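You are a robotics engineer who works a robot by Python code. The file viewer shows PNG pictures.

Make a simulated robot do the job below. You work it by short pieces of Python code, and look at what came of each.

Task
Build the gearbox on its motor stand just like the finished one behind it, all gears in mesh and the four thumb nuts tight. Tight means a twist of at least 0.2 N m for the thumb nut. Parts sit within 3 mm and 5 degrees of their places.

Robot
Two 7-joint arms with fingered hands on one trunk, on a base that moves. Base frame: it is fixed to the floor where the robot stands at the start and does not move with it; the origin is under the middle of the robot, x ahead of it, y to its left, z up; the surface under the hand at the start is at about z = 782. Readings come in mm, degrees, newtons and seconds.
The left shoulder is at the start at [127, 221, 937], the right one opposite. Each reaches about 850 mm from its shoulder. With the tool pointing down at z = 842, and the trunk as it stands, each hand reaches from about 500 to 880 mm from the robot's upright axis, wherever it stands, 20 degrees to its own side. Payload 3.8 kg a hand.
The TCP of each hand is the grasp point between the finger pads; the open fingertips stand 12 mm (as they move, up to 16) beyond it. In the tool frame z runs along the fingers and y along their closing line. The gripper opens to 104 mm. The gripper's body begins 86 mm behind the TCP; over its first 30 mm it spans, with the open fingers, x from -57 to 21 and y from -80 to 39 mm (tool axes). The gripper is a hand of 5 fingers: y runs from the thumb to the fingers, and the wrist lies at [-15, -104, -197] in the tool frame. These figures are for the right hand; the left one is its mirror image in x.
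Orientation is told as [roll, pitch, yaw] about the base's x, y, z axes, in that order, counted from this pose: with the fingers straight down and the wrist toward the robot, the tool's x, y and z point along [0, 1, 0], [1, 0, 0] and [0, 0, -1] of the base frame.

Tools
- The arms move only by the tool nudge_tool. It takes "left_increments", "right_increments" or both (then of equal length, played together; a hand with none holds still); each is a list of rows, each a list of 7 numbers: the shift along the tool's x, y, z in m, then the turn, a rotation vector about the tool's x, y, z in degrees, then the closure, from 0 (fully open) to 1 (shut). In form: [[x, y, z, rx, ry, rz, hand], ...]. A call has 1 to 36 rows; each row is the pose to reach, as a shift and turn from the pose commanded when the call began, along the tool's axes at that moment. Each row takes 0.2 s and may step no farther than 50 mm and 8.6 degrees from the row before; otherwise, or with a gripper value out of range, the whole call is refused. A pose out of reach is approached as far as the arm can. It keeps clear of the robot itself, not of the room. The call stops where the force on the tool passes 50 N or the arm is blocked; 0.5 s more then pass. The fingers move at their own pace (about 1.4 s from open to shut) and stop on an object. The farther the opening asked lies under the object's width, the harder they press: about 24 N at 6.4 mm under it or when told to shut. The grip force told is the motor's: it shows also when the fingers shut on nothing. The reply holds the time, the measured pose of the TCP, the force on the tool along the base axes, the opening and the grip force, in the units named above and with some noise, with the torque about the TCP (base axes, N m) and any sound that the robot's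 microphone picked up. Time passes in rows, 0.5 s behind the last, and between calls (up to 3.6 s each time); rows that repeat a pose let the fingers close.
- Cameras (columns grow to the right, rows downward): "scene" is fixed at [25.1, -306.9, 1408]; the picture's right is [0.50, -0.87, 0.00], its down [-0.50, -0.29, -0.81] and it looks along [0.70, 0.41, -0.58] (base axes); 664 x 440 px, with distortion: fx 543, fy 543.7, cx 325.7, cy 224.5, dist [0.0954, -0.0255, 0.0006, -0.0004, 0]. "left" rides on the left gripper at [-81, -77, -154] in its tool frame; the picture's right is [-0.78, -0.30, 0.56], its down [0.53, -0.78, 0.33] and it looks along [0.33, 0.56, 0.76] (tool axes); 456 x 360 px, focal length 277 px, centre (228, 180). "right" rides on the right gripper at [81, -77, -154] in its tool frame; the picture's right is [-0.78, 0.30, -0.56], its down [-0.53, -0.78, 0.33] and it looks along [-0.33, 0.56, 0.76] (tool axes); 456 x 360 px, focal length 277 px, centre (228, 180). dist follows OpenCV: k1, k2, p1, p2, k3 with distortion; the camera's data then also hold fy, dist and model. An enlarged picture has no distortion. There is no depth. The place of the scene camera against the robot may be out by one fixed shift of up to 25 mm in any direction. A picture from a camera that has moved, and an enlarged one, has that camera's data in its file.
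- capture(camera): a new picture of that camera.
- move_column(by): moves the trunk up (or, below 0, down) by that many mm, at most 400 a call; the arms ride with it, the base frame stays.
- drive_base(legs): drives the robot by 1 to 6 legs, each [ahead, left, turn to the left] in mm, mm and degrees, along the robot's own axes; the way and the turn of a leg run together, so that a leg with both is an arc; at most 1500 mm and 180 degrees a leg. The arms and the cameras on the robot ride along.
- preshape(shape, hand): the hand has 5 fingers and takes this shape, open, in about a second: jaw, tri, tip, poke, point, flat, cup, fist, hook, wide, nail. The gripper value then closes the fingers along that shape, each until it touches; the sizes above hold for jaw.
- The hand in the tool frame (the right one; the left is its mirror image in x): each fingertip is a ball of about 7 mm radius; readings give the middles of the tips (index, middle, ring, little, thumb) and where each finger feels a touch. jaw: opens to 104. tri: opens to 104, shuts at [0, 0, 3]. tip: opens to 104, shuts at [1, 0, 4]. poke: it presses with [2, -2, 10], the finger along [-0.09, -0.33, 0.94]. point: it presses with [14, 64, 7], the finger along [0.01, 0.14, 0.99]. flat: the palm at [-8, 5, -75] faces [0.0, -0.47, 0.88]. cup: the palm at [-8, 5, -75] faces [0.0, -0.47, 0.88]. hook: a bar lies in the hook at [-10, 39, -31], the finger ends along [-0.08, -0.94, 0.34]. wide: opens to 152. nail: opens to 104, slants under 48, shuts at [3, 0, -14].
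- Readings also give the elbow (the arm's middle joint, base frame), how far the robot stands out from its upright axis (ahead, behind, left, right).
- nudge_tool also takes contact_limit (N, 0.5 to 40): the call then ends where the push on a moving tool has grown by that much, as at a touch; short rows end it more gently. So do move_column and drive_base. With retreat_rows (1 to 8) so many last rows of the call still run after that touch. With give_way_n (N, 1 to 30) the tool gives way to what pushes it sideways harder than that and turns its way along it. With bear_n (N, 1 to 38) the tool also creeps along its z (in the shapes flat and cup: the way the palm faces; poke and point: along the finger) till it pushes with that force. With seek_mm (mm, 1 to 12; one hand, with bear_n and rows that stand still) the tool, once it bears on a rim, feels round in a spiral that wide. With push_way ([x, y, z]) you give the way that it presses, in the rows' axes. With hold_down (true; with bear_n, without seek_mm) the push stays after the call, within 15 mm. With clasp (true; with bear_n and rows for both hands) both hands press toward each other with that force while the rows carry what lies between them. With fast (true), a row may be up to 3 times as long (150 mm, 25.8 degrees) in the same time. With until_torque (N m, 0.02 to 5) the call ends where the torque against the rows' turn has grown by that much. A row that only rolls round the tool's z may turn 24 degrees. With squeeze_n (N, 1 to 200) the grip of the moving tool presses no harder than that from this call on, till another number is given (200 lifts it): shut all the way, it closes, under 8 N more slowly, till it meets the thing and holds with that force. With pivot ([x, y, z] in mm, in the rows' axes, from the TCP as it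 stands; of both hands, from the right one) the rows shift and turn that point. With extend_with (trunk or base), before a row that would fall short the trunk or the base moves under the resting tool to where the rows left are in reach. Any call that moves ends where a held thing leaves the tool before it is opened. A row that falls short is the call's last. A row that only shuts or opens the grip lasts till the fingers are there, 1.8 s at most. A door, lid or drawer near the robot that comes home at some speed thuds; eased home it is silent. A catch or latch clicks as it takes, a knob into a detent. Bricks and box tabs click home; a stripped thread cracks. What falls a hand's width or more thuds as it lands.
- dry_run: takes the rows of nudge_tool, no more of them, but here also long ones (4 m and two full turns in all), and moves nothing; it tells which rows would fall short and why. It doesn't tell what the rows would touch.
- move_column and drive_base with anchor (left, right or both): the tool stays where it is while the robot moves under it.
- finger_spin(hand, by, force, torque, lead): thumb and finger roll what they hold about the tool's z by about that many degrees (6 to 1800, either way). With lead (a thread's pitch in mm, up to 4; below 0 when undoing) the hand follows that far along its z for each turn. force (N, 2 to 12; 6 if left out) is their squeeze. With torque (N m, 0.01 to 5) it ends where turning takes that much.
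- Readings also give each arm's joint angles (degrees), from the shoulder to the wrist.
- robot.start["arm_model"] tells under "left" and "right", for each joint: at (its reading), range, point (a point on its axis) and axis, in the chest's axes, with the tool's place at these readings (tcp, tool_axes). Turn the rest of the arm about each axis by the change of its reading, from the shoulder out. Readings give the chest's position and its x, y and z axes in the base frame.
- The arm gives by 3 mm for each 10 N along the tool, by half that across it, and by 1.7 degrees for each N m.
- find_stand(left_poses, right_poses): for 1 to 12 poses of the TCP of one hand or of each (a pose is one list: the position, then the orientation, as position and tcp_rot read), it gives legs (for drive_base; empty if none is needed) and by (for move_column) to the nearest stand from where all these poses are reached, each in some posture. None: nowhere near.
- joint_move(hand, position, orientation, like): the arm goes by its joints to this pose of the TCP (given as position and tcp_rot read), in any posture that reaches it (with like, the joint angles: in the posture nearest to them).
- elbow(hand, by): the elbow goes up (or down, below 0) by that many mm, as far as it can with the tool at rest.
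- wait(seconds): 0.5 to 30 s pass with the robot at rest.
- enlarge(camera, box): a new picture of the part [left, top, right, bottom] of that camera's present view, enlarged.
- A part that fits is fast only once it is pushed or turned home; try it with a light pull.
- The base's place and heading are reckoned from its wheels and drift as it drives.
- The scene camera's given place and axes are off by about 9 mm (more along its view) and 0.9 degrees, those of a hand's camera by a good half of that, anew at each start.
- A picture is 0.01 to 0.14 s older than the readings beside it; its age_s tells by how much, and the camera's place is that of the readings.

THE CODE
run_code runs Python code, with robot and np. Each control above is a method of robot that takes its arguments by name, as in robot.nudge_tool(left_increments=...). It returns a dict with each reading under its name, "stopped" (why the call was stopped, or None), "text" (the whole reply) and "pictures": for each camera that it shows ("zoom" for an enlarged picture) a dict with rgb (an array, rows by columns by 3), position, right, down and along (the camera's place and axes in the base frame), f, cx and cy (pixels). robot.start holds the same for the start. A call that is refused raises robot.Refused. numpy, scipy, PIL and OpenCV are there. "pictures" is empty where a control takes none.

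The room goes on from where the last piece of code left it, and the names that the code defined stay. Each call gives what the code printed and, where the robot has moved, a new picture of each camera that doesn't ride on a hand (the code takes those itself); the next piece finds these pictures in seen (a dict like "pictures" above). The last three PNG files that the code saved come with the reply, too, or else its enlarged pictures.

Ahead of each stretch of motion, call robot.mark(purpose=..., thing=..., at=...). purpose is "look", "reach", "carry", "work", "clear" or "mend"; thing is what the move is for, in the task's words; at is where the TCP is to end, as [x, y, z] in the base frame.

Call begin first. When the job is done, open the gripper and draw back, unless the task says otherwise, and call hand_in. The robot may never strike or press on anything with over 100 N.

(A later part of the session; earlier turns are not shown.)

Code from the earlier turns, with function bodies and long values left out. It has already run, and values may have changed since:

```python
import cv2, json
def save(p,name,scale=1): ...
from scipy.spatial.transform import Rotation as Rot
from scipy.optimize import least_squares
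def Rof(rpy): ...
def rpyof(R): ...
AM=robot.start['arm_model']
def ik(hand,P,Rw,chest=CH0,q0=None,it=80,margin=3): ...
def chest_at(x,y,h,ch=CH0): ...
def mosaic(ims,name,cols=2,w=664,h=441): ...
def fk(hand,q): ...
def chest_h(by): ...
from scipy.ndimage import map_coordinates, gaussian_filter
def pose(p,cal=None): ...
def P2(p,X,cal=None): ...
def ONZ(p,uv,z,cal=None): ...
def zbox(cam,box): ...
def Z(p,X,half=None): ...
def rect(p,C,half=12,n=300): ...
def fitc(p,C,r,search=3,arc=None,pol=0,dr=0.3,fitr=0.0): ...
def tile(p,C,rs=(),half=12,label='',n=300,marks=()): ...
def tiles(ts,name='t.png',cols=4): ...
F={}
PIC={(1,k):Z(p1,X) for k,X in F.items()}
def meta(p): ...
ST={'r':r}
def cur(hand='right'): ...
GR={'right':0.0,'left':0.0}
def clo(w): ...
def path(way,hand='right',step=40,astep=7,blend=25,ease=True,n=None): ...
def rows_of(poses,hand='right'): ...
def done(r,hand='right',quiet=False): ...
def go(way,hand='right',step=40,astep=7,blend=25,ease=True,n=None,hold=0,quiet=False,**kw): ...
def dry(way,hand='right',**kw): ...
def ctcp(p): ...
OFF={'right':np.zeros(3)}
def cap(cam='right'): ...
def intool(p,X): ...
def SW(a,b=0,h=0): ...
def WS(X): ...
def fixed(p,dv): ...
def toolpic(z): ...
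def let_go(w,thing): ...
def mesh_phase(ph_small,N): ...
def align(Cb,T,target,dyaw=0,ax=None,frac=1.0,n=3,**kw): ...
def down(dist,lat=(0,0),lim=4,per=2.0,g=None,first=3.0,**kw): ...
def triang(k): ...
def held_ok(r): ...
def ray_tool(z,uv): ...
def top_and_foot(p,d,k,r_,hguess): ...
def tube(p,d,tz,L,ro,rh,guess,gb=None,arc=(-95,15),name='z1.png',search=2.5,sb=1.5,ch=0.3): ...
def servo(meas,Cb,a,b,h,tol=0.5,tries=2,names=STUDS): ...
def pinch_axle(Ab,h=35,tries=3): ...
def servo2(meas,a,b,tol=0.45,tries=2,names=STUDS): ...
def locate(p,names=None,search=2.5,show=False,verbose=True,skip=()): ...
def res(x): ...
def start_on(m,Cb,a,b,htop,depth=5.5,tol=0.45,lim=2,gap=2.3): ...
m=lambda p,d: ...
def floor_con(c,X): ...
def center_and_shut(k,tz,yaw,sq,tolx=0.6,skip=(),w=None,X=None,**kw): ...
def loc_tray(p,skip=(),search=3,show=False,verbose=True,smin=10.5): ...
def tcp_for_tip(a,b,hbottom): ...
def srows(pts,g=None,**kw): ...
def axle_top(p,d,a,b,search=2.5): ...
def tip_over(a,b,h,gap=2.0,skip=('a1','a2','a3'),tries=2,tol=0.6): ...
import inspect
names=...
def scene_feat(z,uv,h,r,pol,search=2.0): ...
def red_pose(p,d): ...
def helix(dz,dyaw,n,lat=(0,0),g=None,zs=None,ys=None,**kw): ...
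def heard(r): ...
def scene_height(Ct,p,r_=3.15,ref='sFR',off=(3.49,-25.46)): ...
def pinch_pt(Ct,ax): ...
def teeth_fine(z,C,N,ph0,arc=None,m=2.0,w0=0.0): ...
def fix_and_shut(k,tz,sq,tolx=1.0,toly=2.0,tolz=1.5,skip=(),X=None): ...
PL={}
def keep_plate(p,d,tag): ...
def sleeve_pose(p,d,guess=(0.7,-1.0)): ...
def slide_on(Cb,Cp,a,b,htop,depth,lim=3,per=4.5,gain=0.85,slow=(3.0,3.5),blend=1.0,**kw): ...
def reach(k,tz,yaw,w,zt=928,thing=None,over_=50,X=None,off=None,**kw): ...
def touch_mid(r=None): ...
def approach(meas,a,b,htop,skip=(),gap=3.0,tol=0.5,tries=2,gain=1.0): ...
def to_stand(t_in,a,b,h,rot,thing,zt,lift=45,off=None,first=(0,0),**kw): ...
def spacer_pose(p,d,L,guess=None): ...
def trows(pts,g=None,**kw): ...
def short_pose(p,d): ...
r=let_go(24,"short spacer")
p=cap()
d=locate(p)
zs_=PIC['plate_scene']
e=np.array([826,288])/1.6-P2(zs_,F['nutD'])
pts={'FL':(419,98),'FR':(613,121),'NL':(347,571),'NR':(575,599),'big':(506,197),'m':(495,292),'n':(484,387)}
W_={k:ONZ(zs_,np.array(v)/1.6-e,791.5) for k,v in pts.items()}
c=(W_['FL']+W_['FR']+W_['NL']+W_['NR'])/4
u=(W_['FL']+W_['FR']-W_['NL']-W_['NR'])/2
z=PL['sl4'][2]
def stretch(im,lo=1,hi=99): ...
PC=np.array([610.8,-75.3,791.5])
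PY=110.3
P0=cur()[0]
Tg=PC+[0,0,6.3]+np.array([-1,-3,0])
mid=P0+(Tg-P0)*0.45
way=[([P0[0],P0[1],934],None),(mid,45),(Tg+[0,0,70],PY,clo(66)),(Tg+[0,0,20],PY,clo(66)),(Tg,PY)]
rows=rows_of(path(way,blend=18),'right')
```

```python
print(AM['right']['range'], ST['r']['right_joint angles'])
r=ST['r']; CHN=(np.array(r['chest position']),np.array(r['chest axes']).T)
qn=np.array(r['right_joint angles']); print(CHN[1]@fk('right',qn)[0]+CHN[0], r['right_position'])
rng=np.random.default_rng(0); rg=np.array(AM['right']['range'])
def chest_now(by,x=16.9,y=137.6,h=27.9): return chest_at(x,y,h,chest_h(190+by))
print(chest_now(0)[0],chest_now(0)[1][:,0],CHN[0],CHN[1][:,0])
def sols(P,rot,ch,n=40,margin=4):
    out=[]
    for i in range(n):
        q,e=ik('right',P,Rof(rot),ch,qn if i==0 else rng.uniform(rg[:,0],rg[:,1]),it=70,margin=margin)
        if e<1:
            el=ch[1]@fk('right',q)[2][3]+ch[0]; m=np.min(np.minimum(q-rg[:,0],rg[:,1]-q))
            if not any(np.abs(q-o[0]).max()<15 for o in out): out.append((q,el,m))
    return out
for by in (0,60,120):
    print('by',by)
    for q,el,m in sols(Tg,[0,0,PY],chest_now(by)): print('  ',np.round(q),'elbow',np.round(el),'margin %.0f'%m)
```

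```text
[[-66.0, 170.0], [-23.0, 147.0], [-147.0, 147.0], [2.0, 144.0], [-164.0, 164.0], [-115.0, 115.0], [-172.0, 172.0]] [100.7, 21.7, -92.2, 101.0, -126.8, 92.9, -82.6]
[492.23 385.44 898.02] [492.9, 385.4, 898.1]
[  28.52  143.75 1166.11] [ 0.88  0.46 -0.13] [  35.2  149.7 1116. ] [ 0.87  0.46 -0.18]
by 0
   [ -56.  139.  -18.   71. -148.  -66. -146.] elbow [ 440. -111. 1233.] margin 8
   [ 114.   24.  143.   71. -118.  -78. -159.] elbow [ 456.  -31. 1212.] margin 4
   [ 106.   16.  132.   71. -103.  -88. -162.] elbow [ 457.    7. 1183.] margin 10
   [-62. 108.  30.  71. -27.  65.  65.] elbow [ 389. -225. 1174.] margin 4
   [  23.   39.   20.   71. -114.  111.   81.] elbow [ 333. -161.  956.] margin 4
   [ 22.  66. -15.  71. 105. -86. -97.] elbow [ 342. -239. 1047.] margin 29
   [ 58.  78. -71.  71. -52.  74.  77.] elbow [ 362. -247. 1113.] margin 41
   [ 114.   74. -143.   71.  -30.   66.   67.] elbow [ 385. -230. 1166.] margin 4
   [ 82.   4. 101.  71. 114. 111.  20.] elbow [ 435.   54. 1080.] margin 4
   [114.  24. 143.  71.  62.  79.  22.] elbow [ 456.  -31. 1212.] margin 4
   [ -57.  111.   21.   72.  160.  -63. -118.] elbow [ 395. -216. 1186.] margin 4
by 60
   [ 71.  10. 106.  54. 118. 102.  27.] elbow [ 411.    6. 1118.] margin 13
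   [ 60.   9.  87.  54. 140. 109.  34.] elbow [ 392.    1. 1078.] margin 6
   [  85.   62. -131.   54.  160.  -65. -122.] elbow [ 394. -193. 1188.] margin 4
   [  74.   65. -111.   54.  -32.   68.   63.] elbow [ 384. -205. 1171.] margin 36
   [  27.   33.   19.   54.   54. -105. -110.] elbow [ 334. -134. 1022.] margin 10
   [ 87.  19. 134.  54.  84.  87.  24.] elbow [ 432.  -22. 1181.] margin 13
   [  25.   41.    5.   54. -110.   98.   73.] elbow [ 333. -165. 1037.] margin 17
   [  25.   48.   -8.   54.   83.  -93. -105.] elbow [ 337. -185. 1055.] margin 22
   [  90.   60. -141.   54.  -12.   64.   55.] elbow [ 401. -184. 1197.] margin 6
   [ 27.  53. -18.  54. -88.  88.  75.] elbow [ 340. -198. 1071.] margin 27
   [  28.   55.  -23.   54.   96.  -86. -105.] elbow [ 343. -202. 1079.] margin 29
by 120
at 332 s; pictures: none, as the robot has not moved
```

```python
def flip(q): q=np.array(q,float).copy(); q[4]=(q[4]+180+180)%360-180; q[5]*=-1; q[6]=(q[6]+180+180)%360-180; return q
def trace(q,poses,ch,n=6,show=True):
    P,A=fk('right',q)[:2]; P=ch[1]@P+ch[0]; A=ch[1]@A
    for name,Pn,rot in poses:
        Rn=Rof(rot); rv=Rot.from_matrix(Rn@A.T).as_rotvec(); worst=0
        for t in np.linspace(0,1,n+1)[1:]:
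            q,e=ik('right',P+(np.array(Pn)-P)*t,Rot.from_rotvec(rv*t).as_matrix()@A,ch,q,it=50,margin=5); worst=max(worst,e)
        P,A=np.array(Pn,float),Rn; el=ch[1]@fk('right',q)[2][3]+ch[0]
        if show: print('%-12s'%name,np.round(q),'elbow',np.round(el),'err %.1f'%worst)
    return q
for ch,nm in ((CHN,'now'),(chest_now(8),'+60')):
    print(nm)
    qB,e=ik('right',Tg+[0,0,70],Rof([0,0,PY]),ch,[70,72,-85,75,135,-70,-108],margin=5); print(np.round(qB),e)
    seq=[('pick',Tg,[0,0,PY]),('up',Tg+[0,0,60],[0,0,PY]),('mid',[570,130,925],[0,0,65]),('over',SW(0,0,90),[0,0,17.5]),('place',SW(0,0,51),[0,0,17.5]),('up',SW(0,0,90),[0,0,17.5]),
         ('ptr up',[505,90,860],[0,0,-70]),('ptr',[505,90,800],[0,0,-70]),('ptr up',[505,90,880],[0,0,-60]),('hub',SW(-49,0,75),[0,0,17.5]),('nutD',[657,-144,800],[0,0,10]),('NL',SW(85,-26,60),[0,0,10]),('nutB',[866,8,800],[0,0,-10]),('FL',SW(85,26,60),[0,0,10])]
    trace(qB,seq,ch)
```

```text
now
[ 83.  87. -79.  81. 127. -84. -93.] 0.0316601420967154
pick         [  77.   84.  -83.   78.  129.  -76. -100.] elbow [ 356. -256. 1088.] err 0.3
up           [ 82.  87. -79.  81. 128. -83. -94.] elbow [ 347. -264. 1100.] err 0.2
mid          [ 88.  82. -75. 118.  91. -56.  -2.] elbow [ 365. -250. 1102.] err 0.2
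over         [ 96.  21. -82. 101.  50. -95.  85.] elbow [ 459.   33. 1092.] err 0.2
place        [ 93.  22. -85. 101.  47. -92.  87.] elbow [ 458.   31. 1075.] err 0.1
up           [ 96.  21. -82. 101.  50. -95.  85.] elbow [ 459.   33. 1092.] err 0.1
ptr up       [ 115.   54. -115.  121.   80. -110.  163.] elbow [ 444. -135. 1144.] err 0.3
ptr          [ 108.   51. -118.  118.   74. -104.  165.] elbow [ 450. -122. 1123.] err 0.2
ptr up       [ 118.   57. -115.  126.   76. -110.  154.] elbow [ 437. -147. 1153.] err 0.3
hub          [ 118.   29. -107.  109.   64.  -78.   95.] elbow [ 456.  -13. 1183.] err 0.1
nutD         [ 120.  106. -123.  105.   64.  -43.   28.] elbow [ 263. -305. 1075.] err 0.5
NL           [ 114.    1. -105.   86.   68.  -85.  105.] elbow [ 415.  126. 1170.] err 0.1
nutB         [  99.   44. -116.   42.   81.  -43.   49.] elbow [ 460.  -85. 1091.] err 0.2
FL           [ 115.   -1. -108.   75.   71.  -79.   97.] elbow [ 410.  133. 1170.] err 0.1
+60
[ 76.  83. -84.  76. 129. -78. -98.] 0.06651290898542288
pick         [  70.   77.  -87.   70.  132.  -71. -106.] elbow [ 368. -242. 1129.] err 0.3
up           [  75.   82.  -85.   75.  129.  -77. -100.] elbow [ 355. -256. 1147.] err 0.2
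mid          [ 83.  80. -83. 115.  87. -48.  -3.] elbow [ 365. -248. 1154.] err 0.3
over         [ 87.  21. -86.  98.  44. -90.  86.] elbow [ 447.   28. 1125.] err 0.3
place        [ 84.  21. -88.  97.  41. -87.  88.] elbow [ 444.   28. 1108.] err 0.1
up           [ 87.  21. -86.  98.  44. -90.  86.] elbow [ 447.   28. 1125.] err 0.1
ptr up       [  94.   53. -106.  116.   69. -109.  162.] elbow [ 440. -132. 1152.] err 0.1
ptr          [  88.   50. -110.  111.   64. -103.  164.] elbow [ 442. -119. 1129.] err 0.2
ptr up       [  97.   55. -107.  121.   66. -109.  154.] elbow [ 436. -145. 1163.] err 0.3
hub          [ 103.   29. -105.  106.   54.  -77.   95.] elbow [ 455.  -11. 1191.] err 0.1
nutD         [ 100.   97. -122.   98.   59.  -29.   40.] elbow [ 293. -298. 1154.] err 0.5
NL           [  98.    1. -103.   81.   57.  -85.  104.] elbow [ 410.  125. 1171.] err 0.1
nutB         [  81.   30. -102.   15.   86.  -39.   34.] elbow [ 446.  -22. 1091.] err 0.5
FL           [ 100.   -2. -107.   70.   61.  -77.   97.] elbow [ 403.  135. 1180.] err 0.1
at 332 s; pictures: none, as the robot has not moved
```

```python
BODY=np.array([[0,0,11],[0,35,11],[0,-40,11],[81,-77,-154],[110,-100,-175],[-58,-68,-129],[24,65,-60],[-58,65,-60],[24,-68,-129]],float)
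def sweep(q0,q1,ch=CHN,n=13):
    for t in np.linspace(0,1,n):
        q=q0+(q1-q0)*t; P,A,pts,_=fk('right',q); P=ch[1]@P+ch[0]; A=ch[1]@A; B=P+BODY@A.T
        print('%.2f'%t,'TCP',np.round(P),'z',np.round(A[:,2],2),'low',np.round(B[B[:,2].argmin()]),'maxx %.0f'%B[:,0].max(),'elbow',np.round(ch[1]@pts[3]+ch[0]))
qs=trace(qn,[('up',cur()[0]+[0,0,45],[0,0,9]),('out',[560,200,960],[0,0,20])],CHN)
qB,e=ik('right',Tg+[0,0,90],Rof([0,0,PY]),CHN,[83,87,-79,81,127,-84,-93],margin=5); print(qB)
sweep(qs,qB)
print()
qs2=trace(qn,[('up',cur()[0]+[0,0,70],[0,0,9])],CHN); sweep(qs2,qB)
```

```text
up           [ 104.   22.  -89.  101. -123.   96.  -85.] elbow [ 459.   32. 1128.] err 0.1
out          [ 105.   63.  -86.  123. -118.   81. -111.] elbow [ 426. -175. 1123.] err 0.0
[ 84.86  87.33 -77.4   81.54 126.79 -86.51 -90.7 ]
0.00 TCP [560. 200. 960.] z [ 0.  0. -1.] low [522. 186. 949.] maxx 641 elbow [ 426. -175. 1123.]
0.08 TCP [514. 241. 956.] z [-0.35  0.26 -0.9 ] low [541. 257. 938.] maxx 609 elbow [ 421. -183. 1118.]
0.17 TCP [488. 280. 994.] z [-0.58  0.54 -0.61] low [579. 232. 966.] maxx 579 elbow [ 416. -192. 1114.]
0.25 TCP [ 504.  304. 1060.] z [-0.61  0.77 -0.2 ] low [569. 260. 990.] maxx 595 elbow [ 410. -200. 1111.]
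0.33 TCP [ 563.  301. 1126.] z [-0.41  0.89  0.22] low [ 592.  271. 1029.] maxx 645 elbow [ 404. -208. 1107.]
0.42 TCP [ 653.  262. 1168.] z [-0.02  0.84  0.53] low [ 643.  257. 1062.] maxx 711 elbow [ 398. -216. 1105.]
0.50 TCP [ 747.  191. 1167.] z [0.42 0.64 0.64] low [ 706.  218. 1073.] maxx 770 elbow [ 391. -224. 1103.]
0.58 TCP [ 818.  102. 1122.] z [0.8  0.34 0.5 ] low [ 803.   94. 1032.] maxx 837 elbow [ 384. -232. 1102.]
0.67 TCP [ 844.   15. 1046.] z [0.98 0.02 0.18] low [797.  29. 969.] maxx 860 elbow [ 376. -239. 1101.]
0.75 TCP [822. -51. 963.] z [ 0.95 -0.21 -0.24] low [754. -12. 914.] maxx 834 elbow [ 369. -246. 1101.]
0.83 TCP [762. -84. 899.] z [ 0.71 -0.29 -0.64] low [763. -60. 871.] maxx 778 elbow [ 361. -253. 1101.]
0.92 TCP [684. -89. 872.] z [ 0.36 -0.21 -0.91] low [678. -60. 850.] maxx 709 elbow [ 353. -259. 1102.]
1.00 TCP [610. -78. 888.] z [ 0.  0. -1.] low [598. -46. 877.] maxx 688 elbow [ 345. -265. 1104.]

up           [ 106.   21.  -87.  100. -121.   98.  -86.] elbow [ 458.   33. 1139.] err 0.2
0.00 TCP [493. 385. 968.] z [ 0.  0. -1.] low [453. 379. 957.] maxx 566 elbow [ 458.   33. 1139.]
0.08 TCP [448. 399. 947.] z [-0.42  0.15 -0.9 ] low [474. 408. 924.] maxx 539 elbow [ 463.    5. 1130.]
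0.17 TCP [415. 421. 975.] z [-0.71  0.37 -0.6 ] low [499. 366. 941.] maxx 504 elbow [ 466.  -23. 1121.]
0.25 TCP [ 423.  441. 1038.] z [-0.78  0.6  -0.17] low [476. 390. 962.] maxx 557 elbow [ 465.  -51. 1113.]
0.33 TCP [ 485.  445. 1109.] z [-0.58  0.77  0.26] low [ 495.  407. 1011.] maxx 641 elbow [ 462.  -79. 1106.]
0.42 TCP [ 591.  414. 1160.] z [-0.17  0.81  0.57] low [ 557.  403. 1060.] maxx 708 elbow [ 455. -106. 1101.]
0.50 TCP [ 711.  344. 1166.] z [0.33 0.68 0.66] low [ 722.  338. 1075.] maxx 742 elbow [ 446. -133. 1096.]
0.58 TCP [ 809.  244. 1124.] z [0.76 0.42 0.51] low [ 786.  249. 1035.] maxx 821 elbow [ 435. -159. 1093.]
0.67 TCP [ 856.  132. 1047.] z [0.98 0.11 0.17] low [804. 155. 975.] maxx 868 elbow [ 421. -184. 1092.]
0.75 TCP [843.  35. 961.] z [ 0.96 -0.14 -0.26] low [774.  77. 917.] maxx 856 elbow [ 405. -207. 1092.]
0.83 TCP [781. -31. 895.] z [ 0.72 -0.25 -0.65] low [782.  -5. 869.] maxx 797 elbow [ 386. -229. 1094.]
0.92 TCP [695. -65. 868.] z [ 0.36 -0.19 -0.91] low [689. -35. 847.] maxx 720 elbow [ 367. -248. 1098.]
1.00 TCP [610. -78. 888.] z [ 0.  0. -1.] low [598. -46. 877.] maxx 688 elbow [ 345. -265. 1104.]
at 332 s; pictures: none, as the robot has not moved
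```

```python
robot.mark(purpose="reach",thing="clear plate",at=Tg.tolist())
P0=cur()[0]
r=go([([P0[0],P0[1],945],None),([560,200,972],20,clo(66))],blend=20); heard(r)
r=done(robot.joint_move(hand='right',position=(Tg+[0,0,80]).tolist(),orientation=[0,0,PY],like=[84,87,-78,81,127,-85,-92])); heard(r)
print(r['right_joint angles'],r['right_fingertips'],r['chest position'])
p=cap(); save(p,'a.png',2)
```

```text
t 334.3 P [558.5, 198.3, 972.2] rot [0.1, -0.3, 19.8] F [0.5, 0.8, -0.3] M [-0.02, -0.01, -0.04] w 63.5 g 0.1 stop None ["right joints allow a turn about the tool's z of: [300.0, -40.0]"] {"right joints allow a turn about the tool's z of": [300.0, -40.0]}
[]
t 339.8 P [609.3, -78.1, 876.4] rot [0.0, -0.1, 110.5] F [0.3, -0.3, -0.1] M [0.0, 0.01, -0.04] w 64.2 g 0.1 stop None [] {}
[]
[89.0, 87.4, -83.1, 81.6, 127.6, -85.2, -91.8] [[-0.3, 39.9, 4.5], [-9.3, -4.3, -47.2], [-24.8, -6.6, -54.8], [-35.3, -8.0, -62.2], [0.5, -40.5, 3.2]] [36.0, 149.8, 1114.6]
at 340 s; pictures: scene, a.png
```

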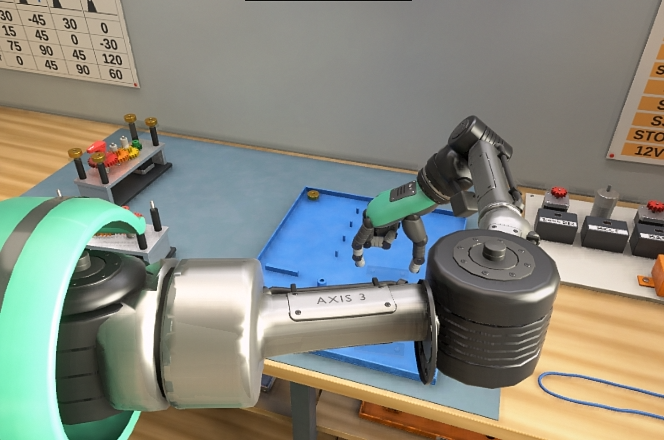

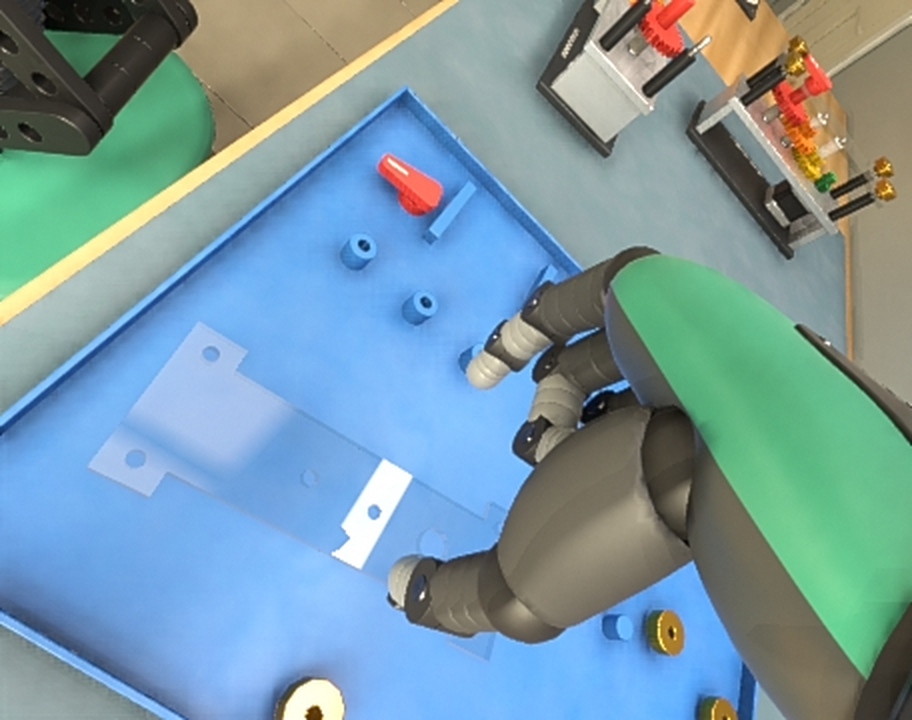

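```python
d=loc_tray(p); q=fixed(p,d); print(OFF)
HOLES={'FL':((85,26),3.5),'NL':((85,-26),3.5),'FR':((-85,26),3.5),'NR':((-85,-26),3.5),'h1':((20.83,0),3.5),'h2':((-13.17,0),3.5),'big':((-49.17,0),8.0)}
def plate_R(yaw): 
    y=np.radians(yaw); return np.array([[-np.sin(y),np.cos(y),0],[np.cos(y),np.sin(y),0],[0,0,1.]]).T   # columns a,b,h
def fit_hole(z,C,r,search=3,th=5.0,dr=0.16,fitr=0.0):
    """a through hole in the clear plate: both rims at once; C is the top rim's middle"""
    C=np.array(C,float); o=pose(z)[1]; Cb=C-[0,0,th]; k=(o[2]-C[2])/(o[2]-Cb[2]); sh=(o+(Cb-o)*k-C)[:2]
    half=r+search+np.linalg.norm(sh)+1.5; res=0.05; n=int(2*half/res); res=2*half/n
    im=gaussian_filter(rect(z,C,half,n),(0.09/res,0.09/res,0)); t=np.radians(np.arange(0,360,4)); dirs=np.stack([np.cos(t),np.sin(t)],-1)
    def ring(c,rr):
        def g(q_):
            P=c[:,None,:]+q_*dirs[None]; i=(n-1)/2-P[...,0]/res; j=(n-1)/2-P[...,1]/res
            return np.stack([map_coordinates(im[...,m],[i,j],order=1,mode='nearest') for m in range(3)],-1)
        return np.sqrt(np.minimum(np.linalg.norm(g(rr+dr)-g(rr-dr),axis=-1),25)+0.5).mean(-1)
    c0=np.zeros(2); rb=r
    for sr,st,rs in ((search,0.15,[0]),(0.2,0.04,np.arange(-fitr,fitr+1e-6,0.05))):
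        g_=np.arange(-sr,sr+1e-6,st); c=np.stack(np.meshgrid(g_,g_),-1).reshape(-1,2)+c0
        sc=np.array([ring(c,rb+x)+ring(c*k+sh,(rb+x)*k) for x in rs])/2; i,j=np.unravel_index(sc.argmax(),sc.shape); c0=c[j]; rb=rb+rs[i]
        if st>0.1: q_=sc.max()-np.median(sc)
    return C+[c0[0],c0[1],0],rb,q_,sh
def plate_fit(p,d,C,R,names=None,search=3,tilt_sd=1.0,h_sd=1.0,fitr=0.0,qmin=0.45,name='pl.png'):
    """refine the plate's top middle C and axes R (columns a,b,h) from its holes"""
    obs=[];ts=[]
    for k in (names or HOLES):
        (a,b),r_=HOLES[k]; X=C+R@[a,b,0]; uv=P2(fixed(p,d),X)
        if not(10<uv[0]<446 and 10<uv[1]<350): continue
        z=fixed(Z(p,X),d); Cf,rr,q_,sh=fit_hole(z,X,r_,search=search,fitr=fitr)
        t_=tile(z,Cf,half=r_+5,n=240); t_=np.ascontiguousarray(stretch(t_)); s_=120/(r_+5)
        for cc in (np.zeros(2),sh):
            for an in np.radians(np.arange(0,360,20)): cv2.circle(t_,(int(round(119.5-(cc[1]+rr*np.sin(an))*s_)),int(round(119.5-(cc[0]+rr*np.cos(an))*s_))),1,(255,0,255),-1)
        cv2.putText(t_,'%s %.2f r%.2f'%(k,q_,rr),(3,14),cv2.FONT_HERSHEY_SIMPLEX,0.5,(255,255,0),1); ts.append(t_)
        if q_>qmin: obs.append((k,np.array([a,b,0.]),meta(z),P2(z,Cf)))
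    def mk(x): return C+x[:3],Rot.from_rotvec(x[3:],degrees=True).as_matrix()@R
    def res(x,det=False):
        Cn,Rn=mk(x); e=[]
        for k,u,m,uv in obs: X=Cn+Rn@u; e+=list((P2(m,X)-uv)/m['f']*np.linalg.norm(X-m['position'])/(1 if det else 0.07))
        return np.array(e).reshape(-1,2) if det else np.r_[e,x[:2]/5,x[2]/h_sd,x[3:5]/tilt_sd,x[5]/3]
    x=least_squares(res,np.zeros(6),loss='soft_l1',f_scale=2).x; x=least_squares(res,x,loss='cauchy',f_scale=2).x
    tiles(ts,name,4); Cn,Rn=mk(x)
    print('plate moved',x,{o[0]:round(float(np.linalg.norm(e)),2) for o,e in zip(obs,res(x,True))},'yaw %.2f'%np.degrees(np.arctan2(Rn[1,1],Rn[0,1])),'slope along a %.2f b %.2f'%(np.degrees(Rn[2,0]),np.degrees(Rn[2,1])))
    return Cn,Rn
Cp,Rp=plate_fit(p,d,PC,plate_R(PY),names=('FL','NL','h1','h2','big'),search=4,tilt_sd=0.2,fitr=0.2)
print('centre',Cp,'in tool',intool(q,Cp),'tool yaw',rpyof(ctcp(q)[1]))
zm=zbox('right',[340,10,456,130]); PIC['model3']=fixed(zm,d); save(zm,'a.png',2)
zm=zbox('right',[175,62,250,122]); PIC['ptr3']=fixed(zm,d); save(zm,'b.png',2)
```

```text
locate [ 0.05  0.06 -0.05  1.3  -1.07  0.03] {'nutC': 0.02}
{'right': array([ 0.18, -1.87, -2.81])}
plate moved [-1.69 -1.38  0.78  0.1  -0.01  0.14] {'FL': 0.05, 'NL': 0.04, 'h1': 0.07, 'h2': 0.01, 'big': 0.01} yaw 110.44 slope along a -0.04 b 0.09
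centre [609.11 -76.68 792.28] in tool [ 0.51 -0.6  86.93] tool yaw [ -0.22  -0.12 111.  ]
at 340 s; pictures: pl.png, a.png, b.png
```

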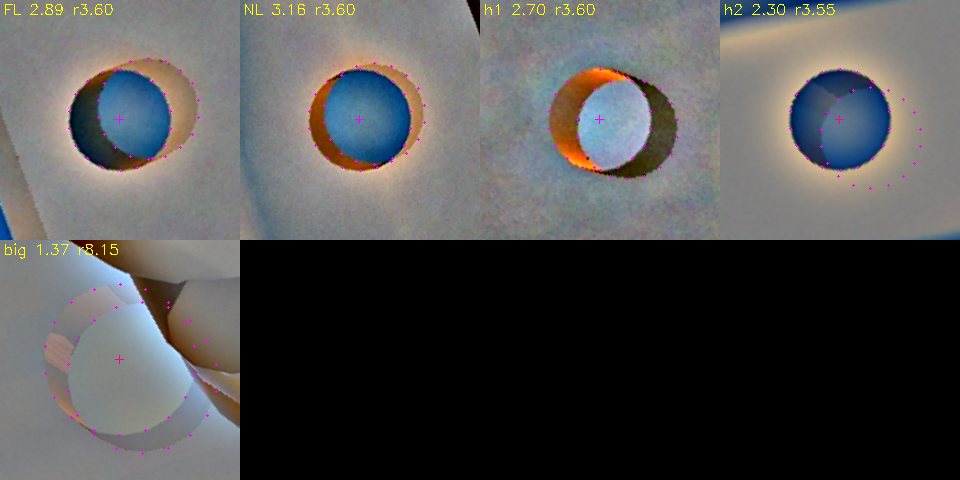

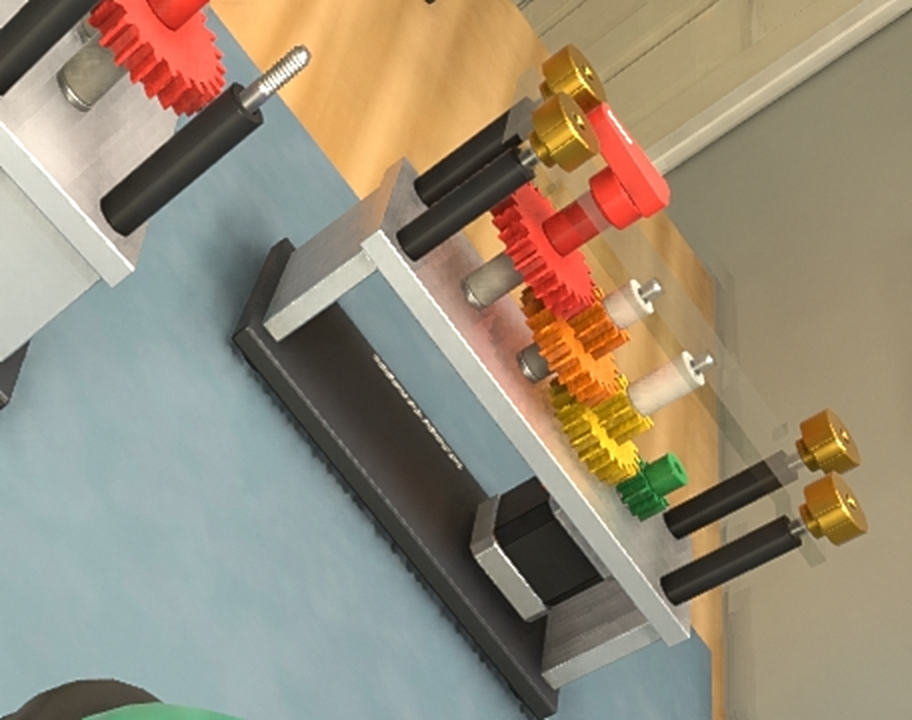

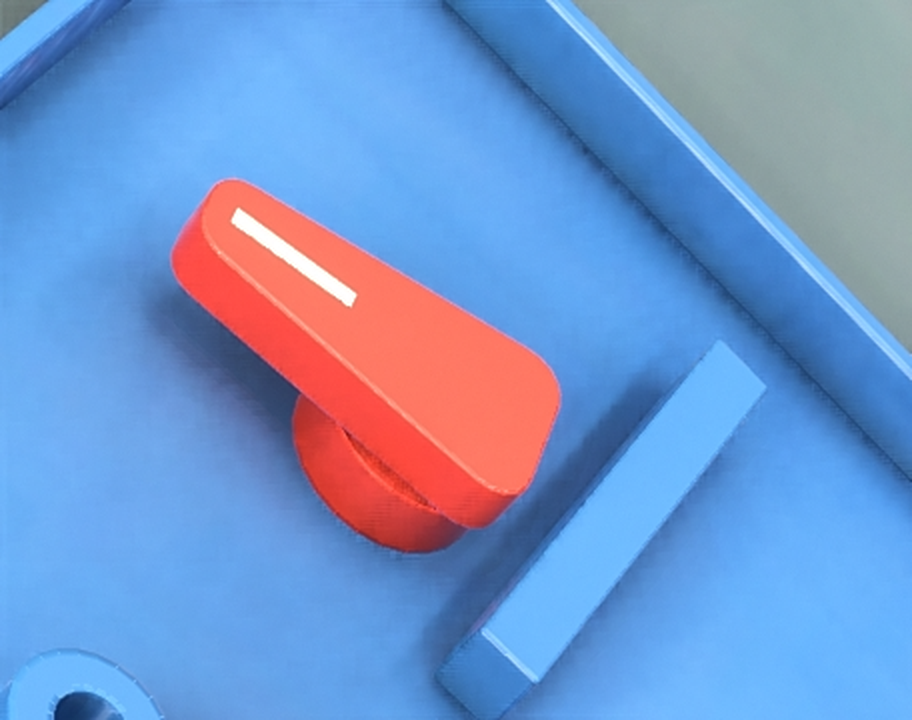

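```python
for k in HOLES: HOLES[k]=(HOLES[k][0],8.15 if k=='big' else 3.58)
T,Rt=ctcp(q); Rn=Rof([0,0,110.44]); Tn=Cp-Rn@np.array([-0.7,-0.4,11.0])
P0,R0=cur(); dR=Rn@Rt.T
r=go([(P0+(Tn-T)*[1,1,0.5],dR@R0,clo(62)),(P0+(Tn-T),dR@R0,clo(62))],step=25,blend=10); heard(r)
p=cap(); d=np.zeros(6); q=fixed(p,d)
Cp,Rp=plate_fit(p,d,Cp,Rp,names=('FL','NL','h1','h2','big','NR'),search=4,tilt_sd=0.3,h_sd=3)
print('centre',Cp,'in tool',intool(q,Cp),'tool',rpyof(ctcp(q)[1]),r['right_fingertips'])
save(p,'a.png',2)
```

```text
t 344.3 P [610.5, -77.2, 802.4] rot [0.5, 0.1, -0.5] F [0.3, -0.4, 0.0] M [0.0, 0.01, 0.01] w 62.6 g 0.0 stop None ["right joints allow a turn about the tool's z of: [120.0, -30.0]"] {"right joints allow a turn about the tool's z of": [120.0, -30.0]}
[]
plate moved [ 1.85  0.57 -0.61  0.02 -0.1   0.13] {'h1': 0.01, 'h2': 0.03, 'big': 0.04, 'NR': 0.02} yaw 110.57 slope along a -0.14 b 0.07
centre [610.96 -76.12 791.66] in tool [-1.75  0.34 12.13] tool [  -0.45    0.26 -110.32] [[0.5, 37.8, 3.3], [-9.3, -4.3, -47.2], [-24.8, -6.6, -54.8], [-35.3, -8.0, -62.2], [0.3, -38.5, 2.9]]
at 344 s; pictures: scene, pl.png, a.png
```

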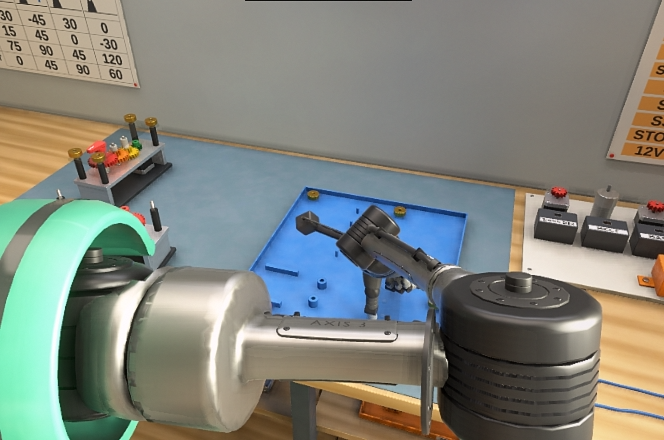

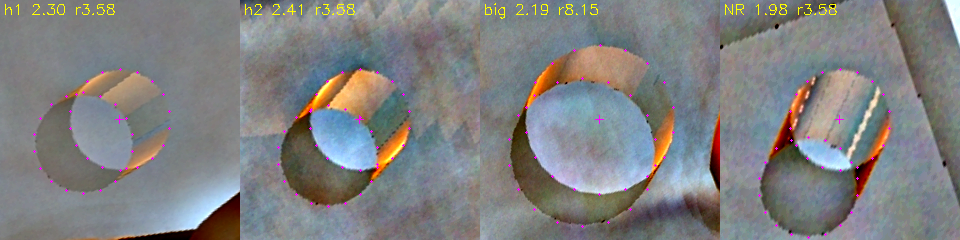

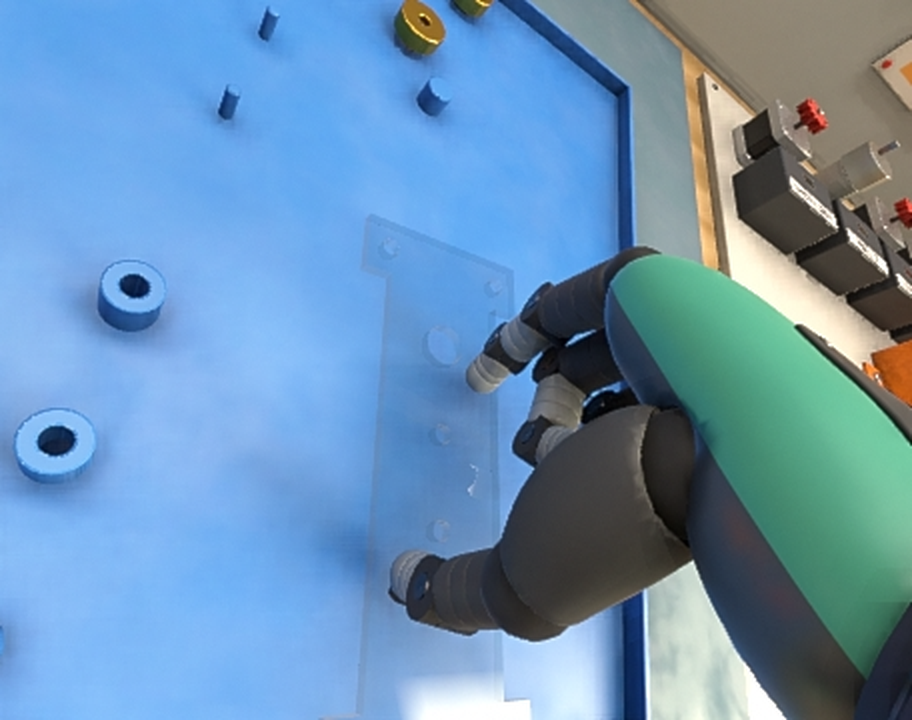

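```python
print(R0)
R0=np.array([[0,1,0],[1,0,0],[0,0,-1.]])
print(cur(), rpyof(ctcp(q)[1]), ST['r']['right_joint angles'])
import dis
used=set()
for n,f in list(globals().items()):
    if inspect.isfunction(f) and f.__globals__ is globals():
        def names(co):
            s=set(i.argval for i in dis.get_instructions(co) if i.opname=='LOAD_GLOBAL')
            for c_ in co.co_consts:
                if hasattr(c_,'co_code'): s|=names(c_)
            return s
        used|=names(f.__code__)
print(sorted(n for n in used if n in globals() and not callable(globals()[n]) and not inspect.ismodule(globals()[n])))
```

```text
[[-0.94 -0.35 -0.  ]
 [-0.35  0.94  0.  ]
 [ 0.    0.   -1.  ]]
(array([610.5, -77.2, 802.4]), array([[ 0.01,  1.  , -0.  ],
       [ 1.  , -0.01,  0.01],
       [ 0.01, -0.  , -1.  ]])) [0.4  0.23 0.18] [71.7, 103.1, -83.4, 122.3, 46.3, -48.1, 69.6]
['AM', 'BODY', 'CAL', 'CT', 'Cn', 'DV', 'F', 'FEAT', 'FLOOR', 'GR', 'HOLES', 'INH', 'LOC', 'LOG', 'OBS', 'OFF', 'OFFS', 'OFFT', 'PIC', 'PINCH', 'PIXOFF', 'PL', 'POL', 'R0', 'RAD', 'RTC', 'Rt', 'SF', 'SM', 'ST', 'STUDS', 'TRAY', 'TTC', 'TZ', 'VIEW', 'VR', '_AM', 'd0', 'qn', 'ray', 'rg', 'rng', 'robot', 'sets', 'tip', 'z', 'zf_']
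at 344 s; pictures: none, as the robot has not moved
```

```python
robot.mark(purpose="mend",thing="clear plate",at=[609.5,-77.5,801])
P0=cur()[0]; Tn=np.array([610.0,-77.0,801.6])
way=[(P0+[0,0,10],15),(Tn+[0,0,16],60),(Tn+[0,0,14],110.0),(Tn,110.0)]
dry(way,blend=6)
r=go(way,blend=6); heard(r)
p=cap(); d=np.zeros(6); q=fixed(p,d)
Cp,Rp=plate_fit(p,d,np.array([610.4,-76.6,792]),Rp,names=('FL','NL','h1','h2','big','NR'),search=4,tilt_sd=0.3,h_sd=3)
print('centre',Cp,'in tool',intool(q,Cp),'tool',rpyof(ctcp(q)[1]),r['right_fingertips'])
save(p,'a.png',2)
```

```text
every row is in reach
right fingertips at the last pose, as now bent (base frame): [[596.0, -42.0, 797.0], [619.0, -78.0, 848.0], [635.0, -75.0, 856.0], [646.0, -72.0, 863.0], [622.0, -114.0, 798.0]]
t 348.4 P [608.5, -78.6, 800.7] rot [-0.1, 0.5, 110.0] F [-0.4, 0.5, -0.2] M [-0.02, 0.01, 0.01] w 62.6 g 0.0 stop None ["right joints allow a turn about the tool's z of: [70.0, -100.0]"] {"right joints allow a turn about the tool's z of": [70.0, -100.0]}
[]
plate moved [-2.2   0.22 -0.45  0.08  0.01 -0.31] {'FL': 0.05, 'NL': 0.05, 'h1': 0.03, 'h2': 0.05, 'NR': 0.02} yaw 110.26 slope along a -0.16 b 0.16
centre [608.2  -76.38 791.55] in tool [-0.76 -0.23 10.17] tool [ -0.11   0.69 110.48] [[0.5, 37.8, 3.3], [-9.3, -4.3, -47.2], [-24.8, -6.6, -54.8], [-35.3, -8.0, -62.2], [0.3, -38.5, 2.9]]
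at 348 s; pictures: scene, pl.png, a.png
```

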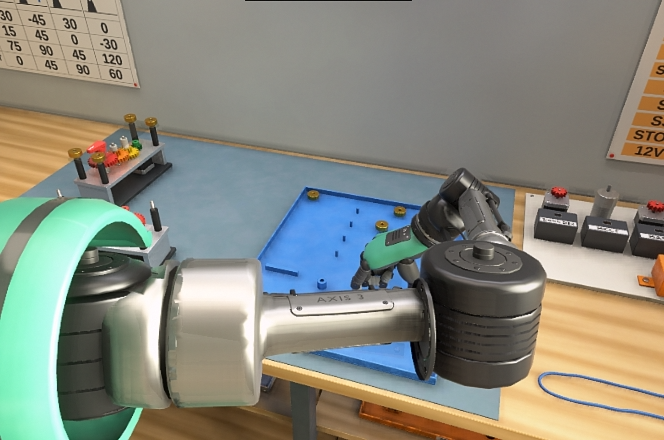

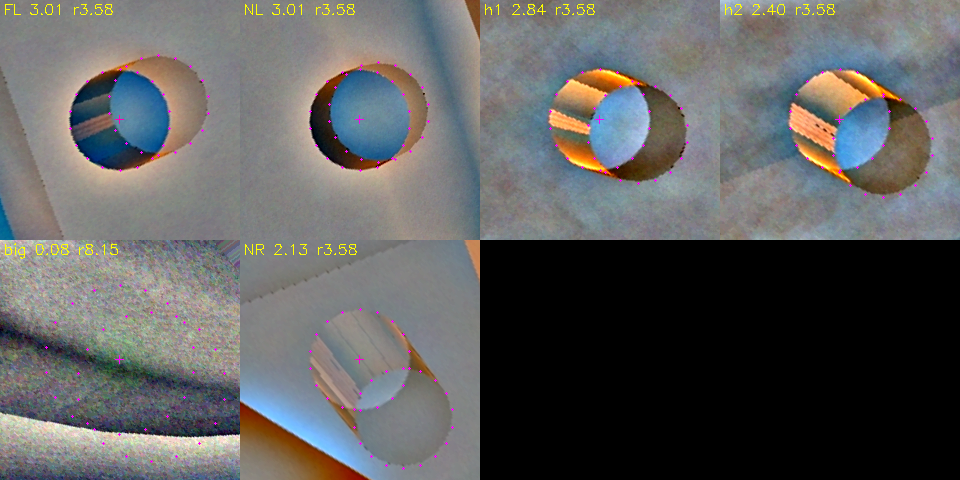

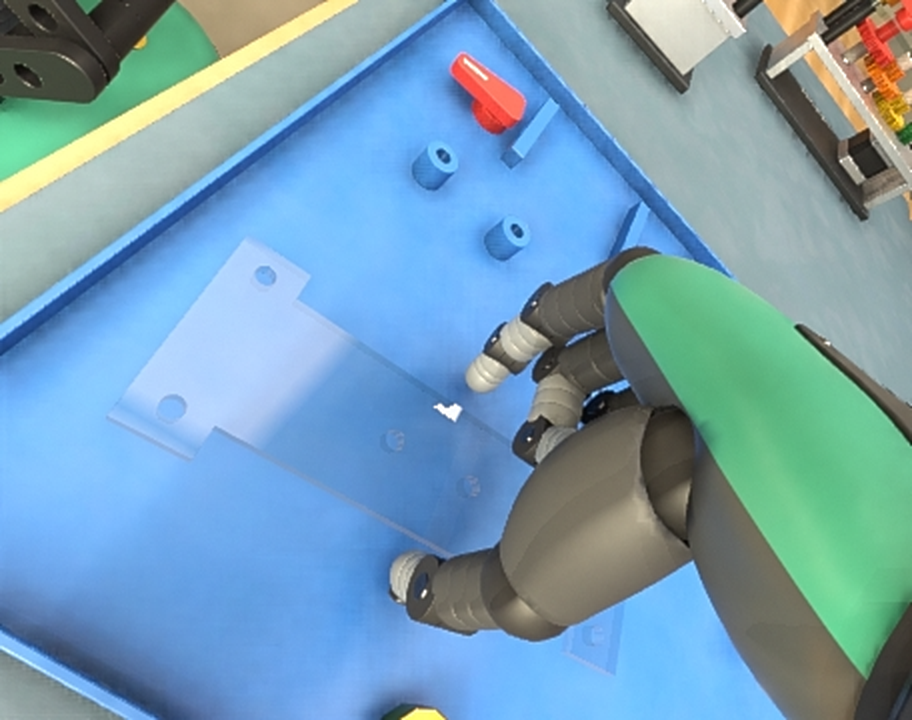

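```python
PIC['ptr4']=fixed(zbox('right',[210,15,285,75]),d)
robot.mark(purpose="reach",thing="clear plate",at=(cur()[0]-[0,0,5]).tolist())
g0=GR['right']
r=done(robot.nudge_tool(right_increments=[[0,0,0,0,0,0,g0]]*4+[[0,0,0,0,0,0,1.0]],bear_n=3,squeeze_n=5)); GR['right']=1.0; heard(r); print(r['right_fingertips'])
p=cap(); d=np.zeros(6); q=fixed(p,d)
Cp,Rp=plate_fit(p,d,Cp,Rp,names=('FL','NL','h1','h2','NR'),search=2.5,tilt_sd=0.5,h_sd=3)
print('centre',Cp,'in tool',intool(q,Cp),'tool',rpyof(ctcp(q)[1]))
save(zbox('right',[170,170,300,320]),'a.png',2)
```

```text
t 350.9 P [609.1, -78.8, 796.6] rot [-0.3, 0.5, 109.8] F [0.8, -1.2, 3.0] M [-0.01, -0.05, 0.01] w 43.0 g 5.1 stop None ["right joints allow a turn about the tool's z of: [70.0, -100.0]"] {'right_mean force': [-0.1, 0.17, 1.47], 'right_touch': [[0.5, 23.2, 6.9], None, None, None, [-0.3, -26.2, 7.7]], "right joints allow a turn about the tool's z of": [70.0, -100.0]}
['right_mean force: [-0.1, 0.17, 1.47]']
[[0.3, 27.8, 3.9], [-8.9, -4.4, -51.8], [-23.9, -7.0, -59.2], [-36.2, -7.6, -65.2], [-0.4, -28.9, 3.3]]
plate moved [ 1.21 -0.42 -0.02  0.09  0.01  0.02] {'FL': 0.04, 'NL': 0.06, 'h1': 0.04, 'h2': 0.05, 'NR': 0.02} yaw 110.28 slope along a -0.18 b 0.25
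centre [609.41 -76.81 791.53] in tool [-0.56 -0.87  6.72] tool [ -0.18   0.68 110.46]
at 351 s; pictures: scene, pl.png, a.png
```

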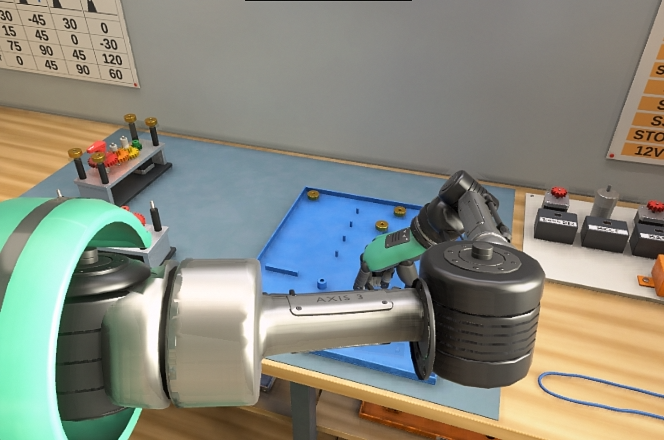

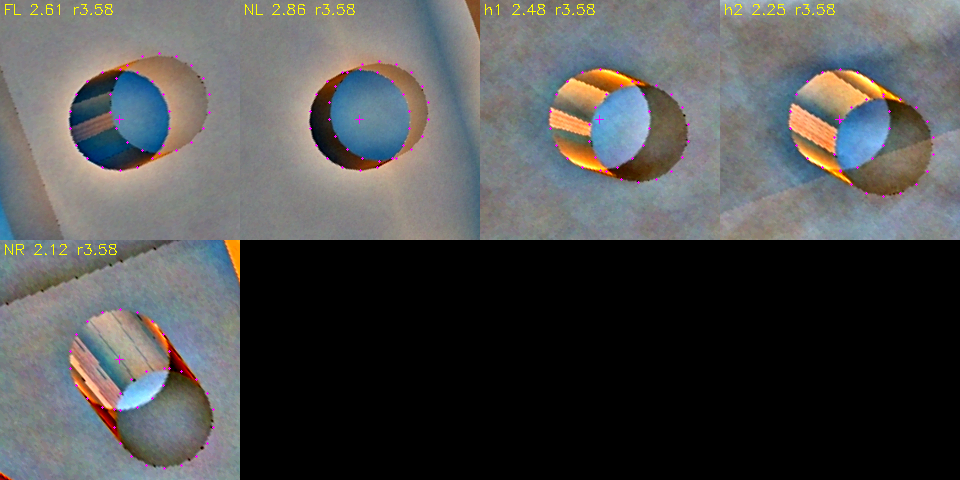

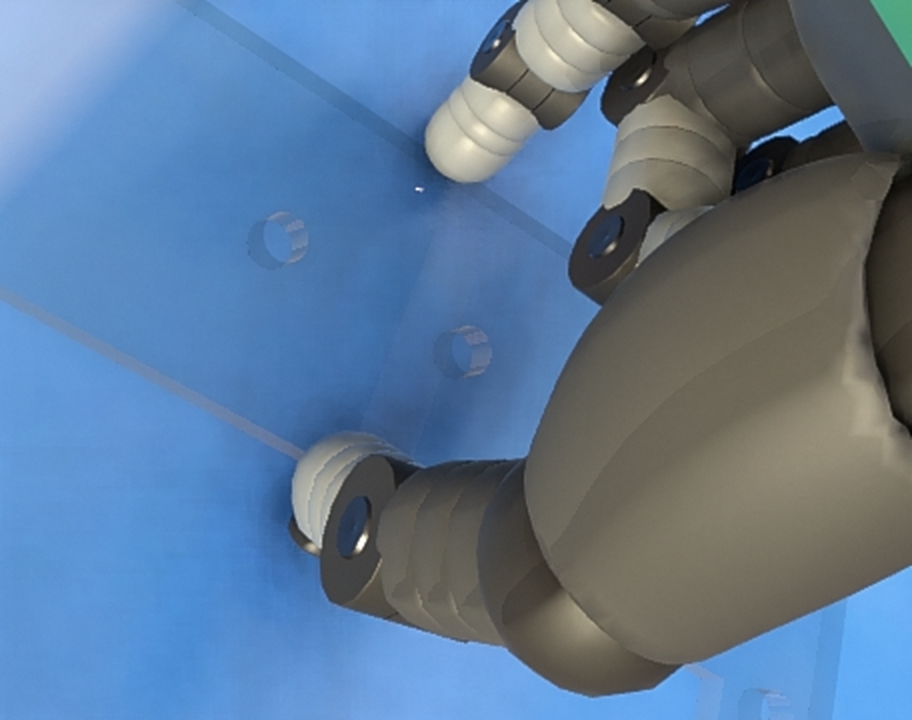

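```python
robot.mark(purpose="carry",thing="clear plate",at=SW(0,0,52).tolist())
PIN=(intool(q,Cp),ctcp(q)[1].T@Rp)
def plate_now(p,d,search=2.5,names=('FL','NL','h1','h2','NR'),**kw):
    global PIN
    q=fixed(p,d); T,Rt=ctcp(q); Cp,Rp=plate_fit(p,d,T+Rt@PIN[0],Rt@PIN[1],names=names,search=search,tilt_sd=2,h_sd=2,**kw)
    PIN=(Rt.T@(Cp-T),Rt.T@Rp); print('in tool',PIN[0],'turn',Rot.from_matrix(PIN[1]@np.diag([1,1,-1])).as_rotvec(degrees=True))
    return Cp,Rp,T,Rt
r=trows([(0,0,-3),(0,0,-9),(0,0,-17)]); heard(r); print(r['right_fingertips'])
p=cap(); Cp,Rp,T,Rt=plate_now(p,np.zeros(6),search=3); print(Cp)
save(p,'a.png',2)
```

```text
t 352.1 P [608.8, -77.0, 807.7] rot [-0.1, 0.4, 109.9] F [0.1, -0.2, 0.7] M [0.01, 0.0, -0.01] w 25.7 g 5.1 stop stopped in row 3 (right hand): the held thing left the tool; the commanded pose is now the measured one ["right joints allow a turn about the tool's z of: [70.0, -100.0]", 'stopped in row 3 (right hand): the held thing left the tool; the commanded pose is now the measured one'] {"right joints allow a turn about the tool's z of": [70.0, -100.0]}
['stopped in row 3 (right hand): the held thing left the tool; the commanded pose is now the']
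[[0.8, 15.2, 2.7], [-8.3, -2.6, -56.6], [-24.8, -4.6, -64.3], [-36.9, -5.5, -69.8], [0.2, -16.3, 2.1]]
plate moved [-1.57 -3.   -1.95 -7.13  6.63  3.15] {'FL': 0.01, 'NL': 0.01, 'h1': 0.01} yaw 113.74 slope along a 8.57 b -3.90
in tool [ 1.98 -3.1   8.69] turn [ 3.44  8.68 -3.01]
[606.74 -80.62 798.37]
at 353 s; pictures: scene, pl.png, a.png
```

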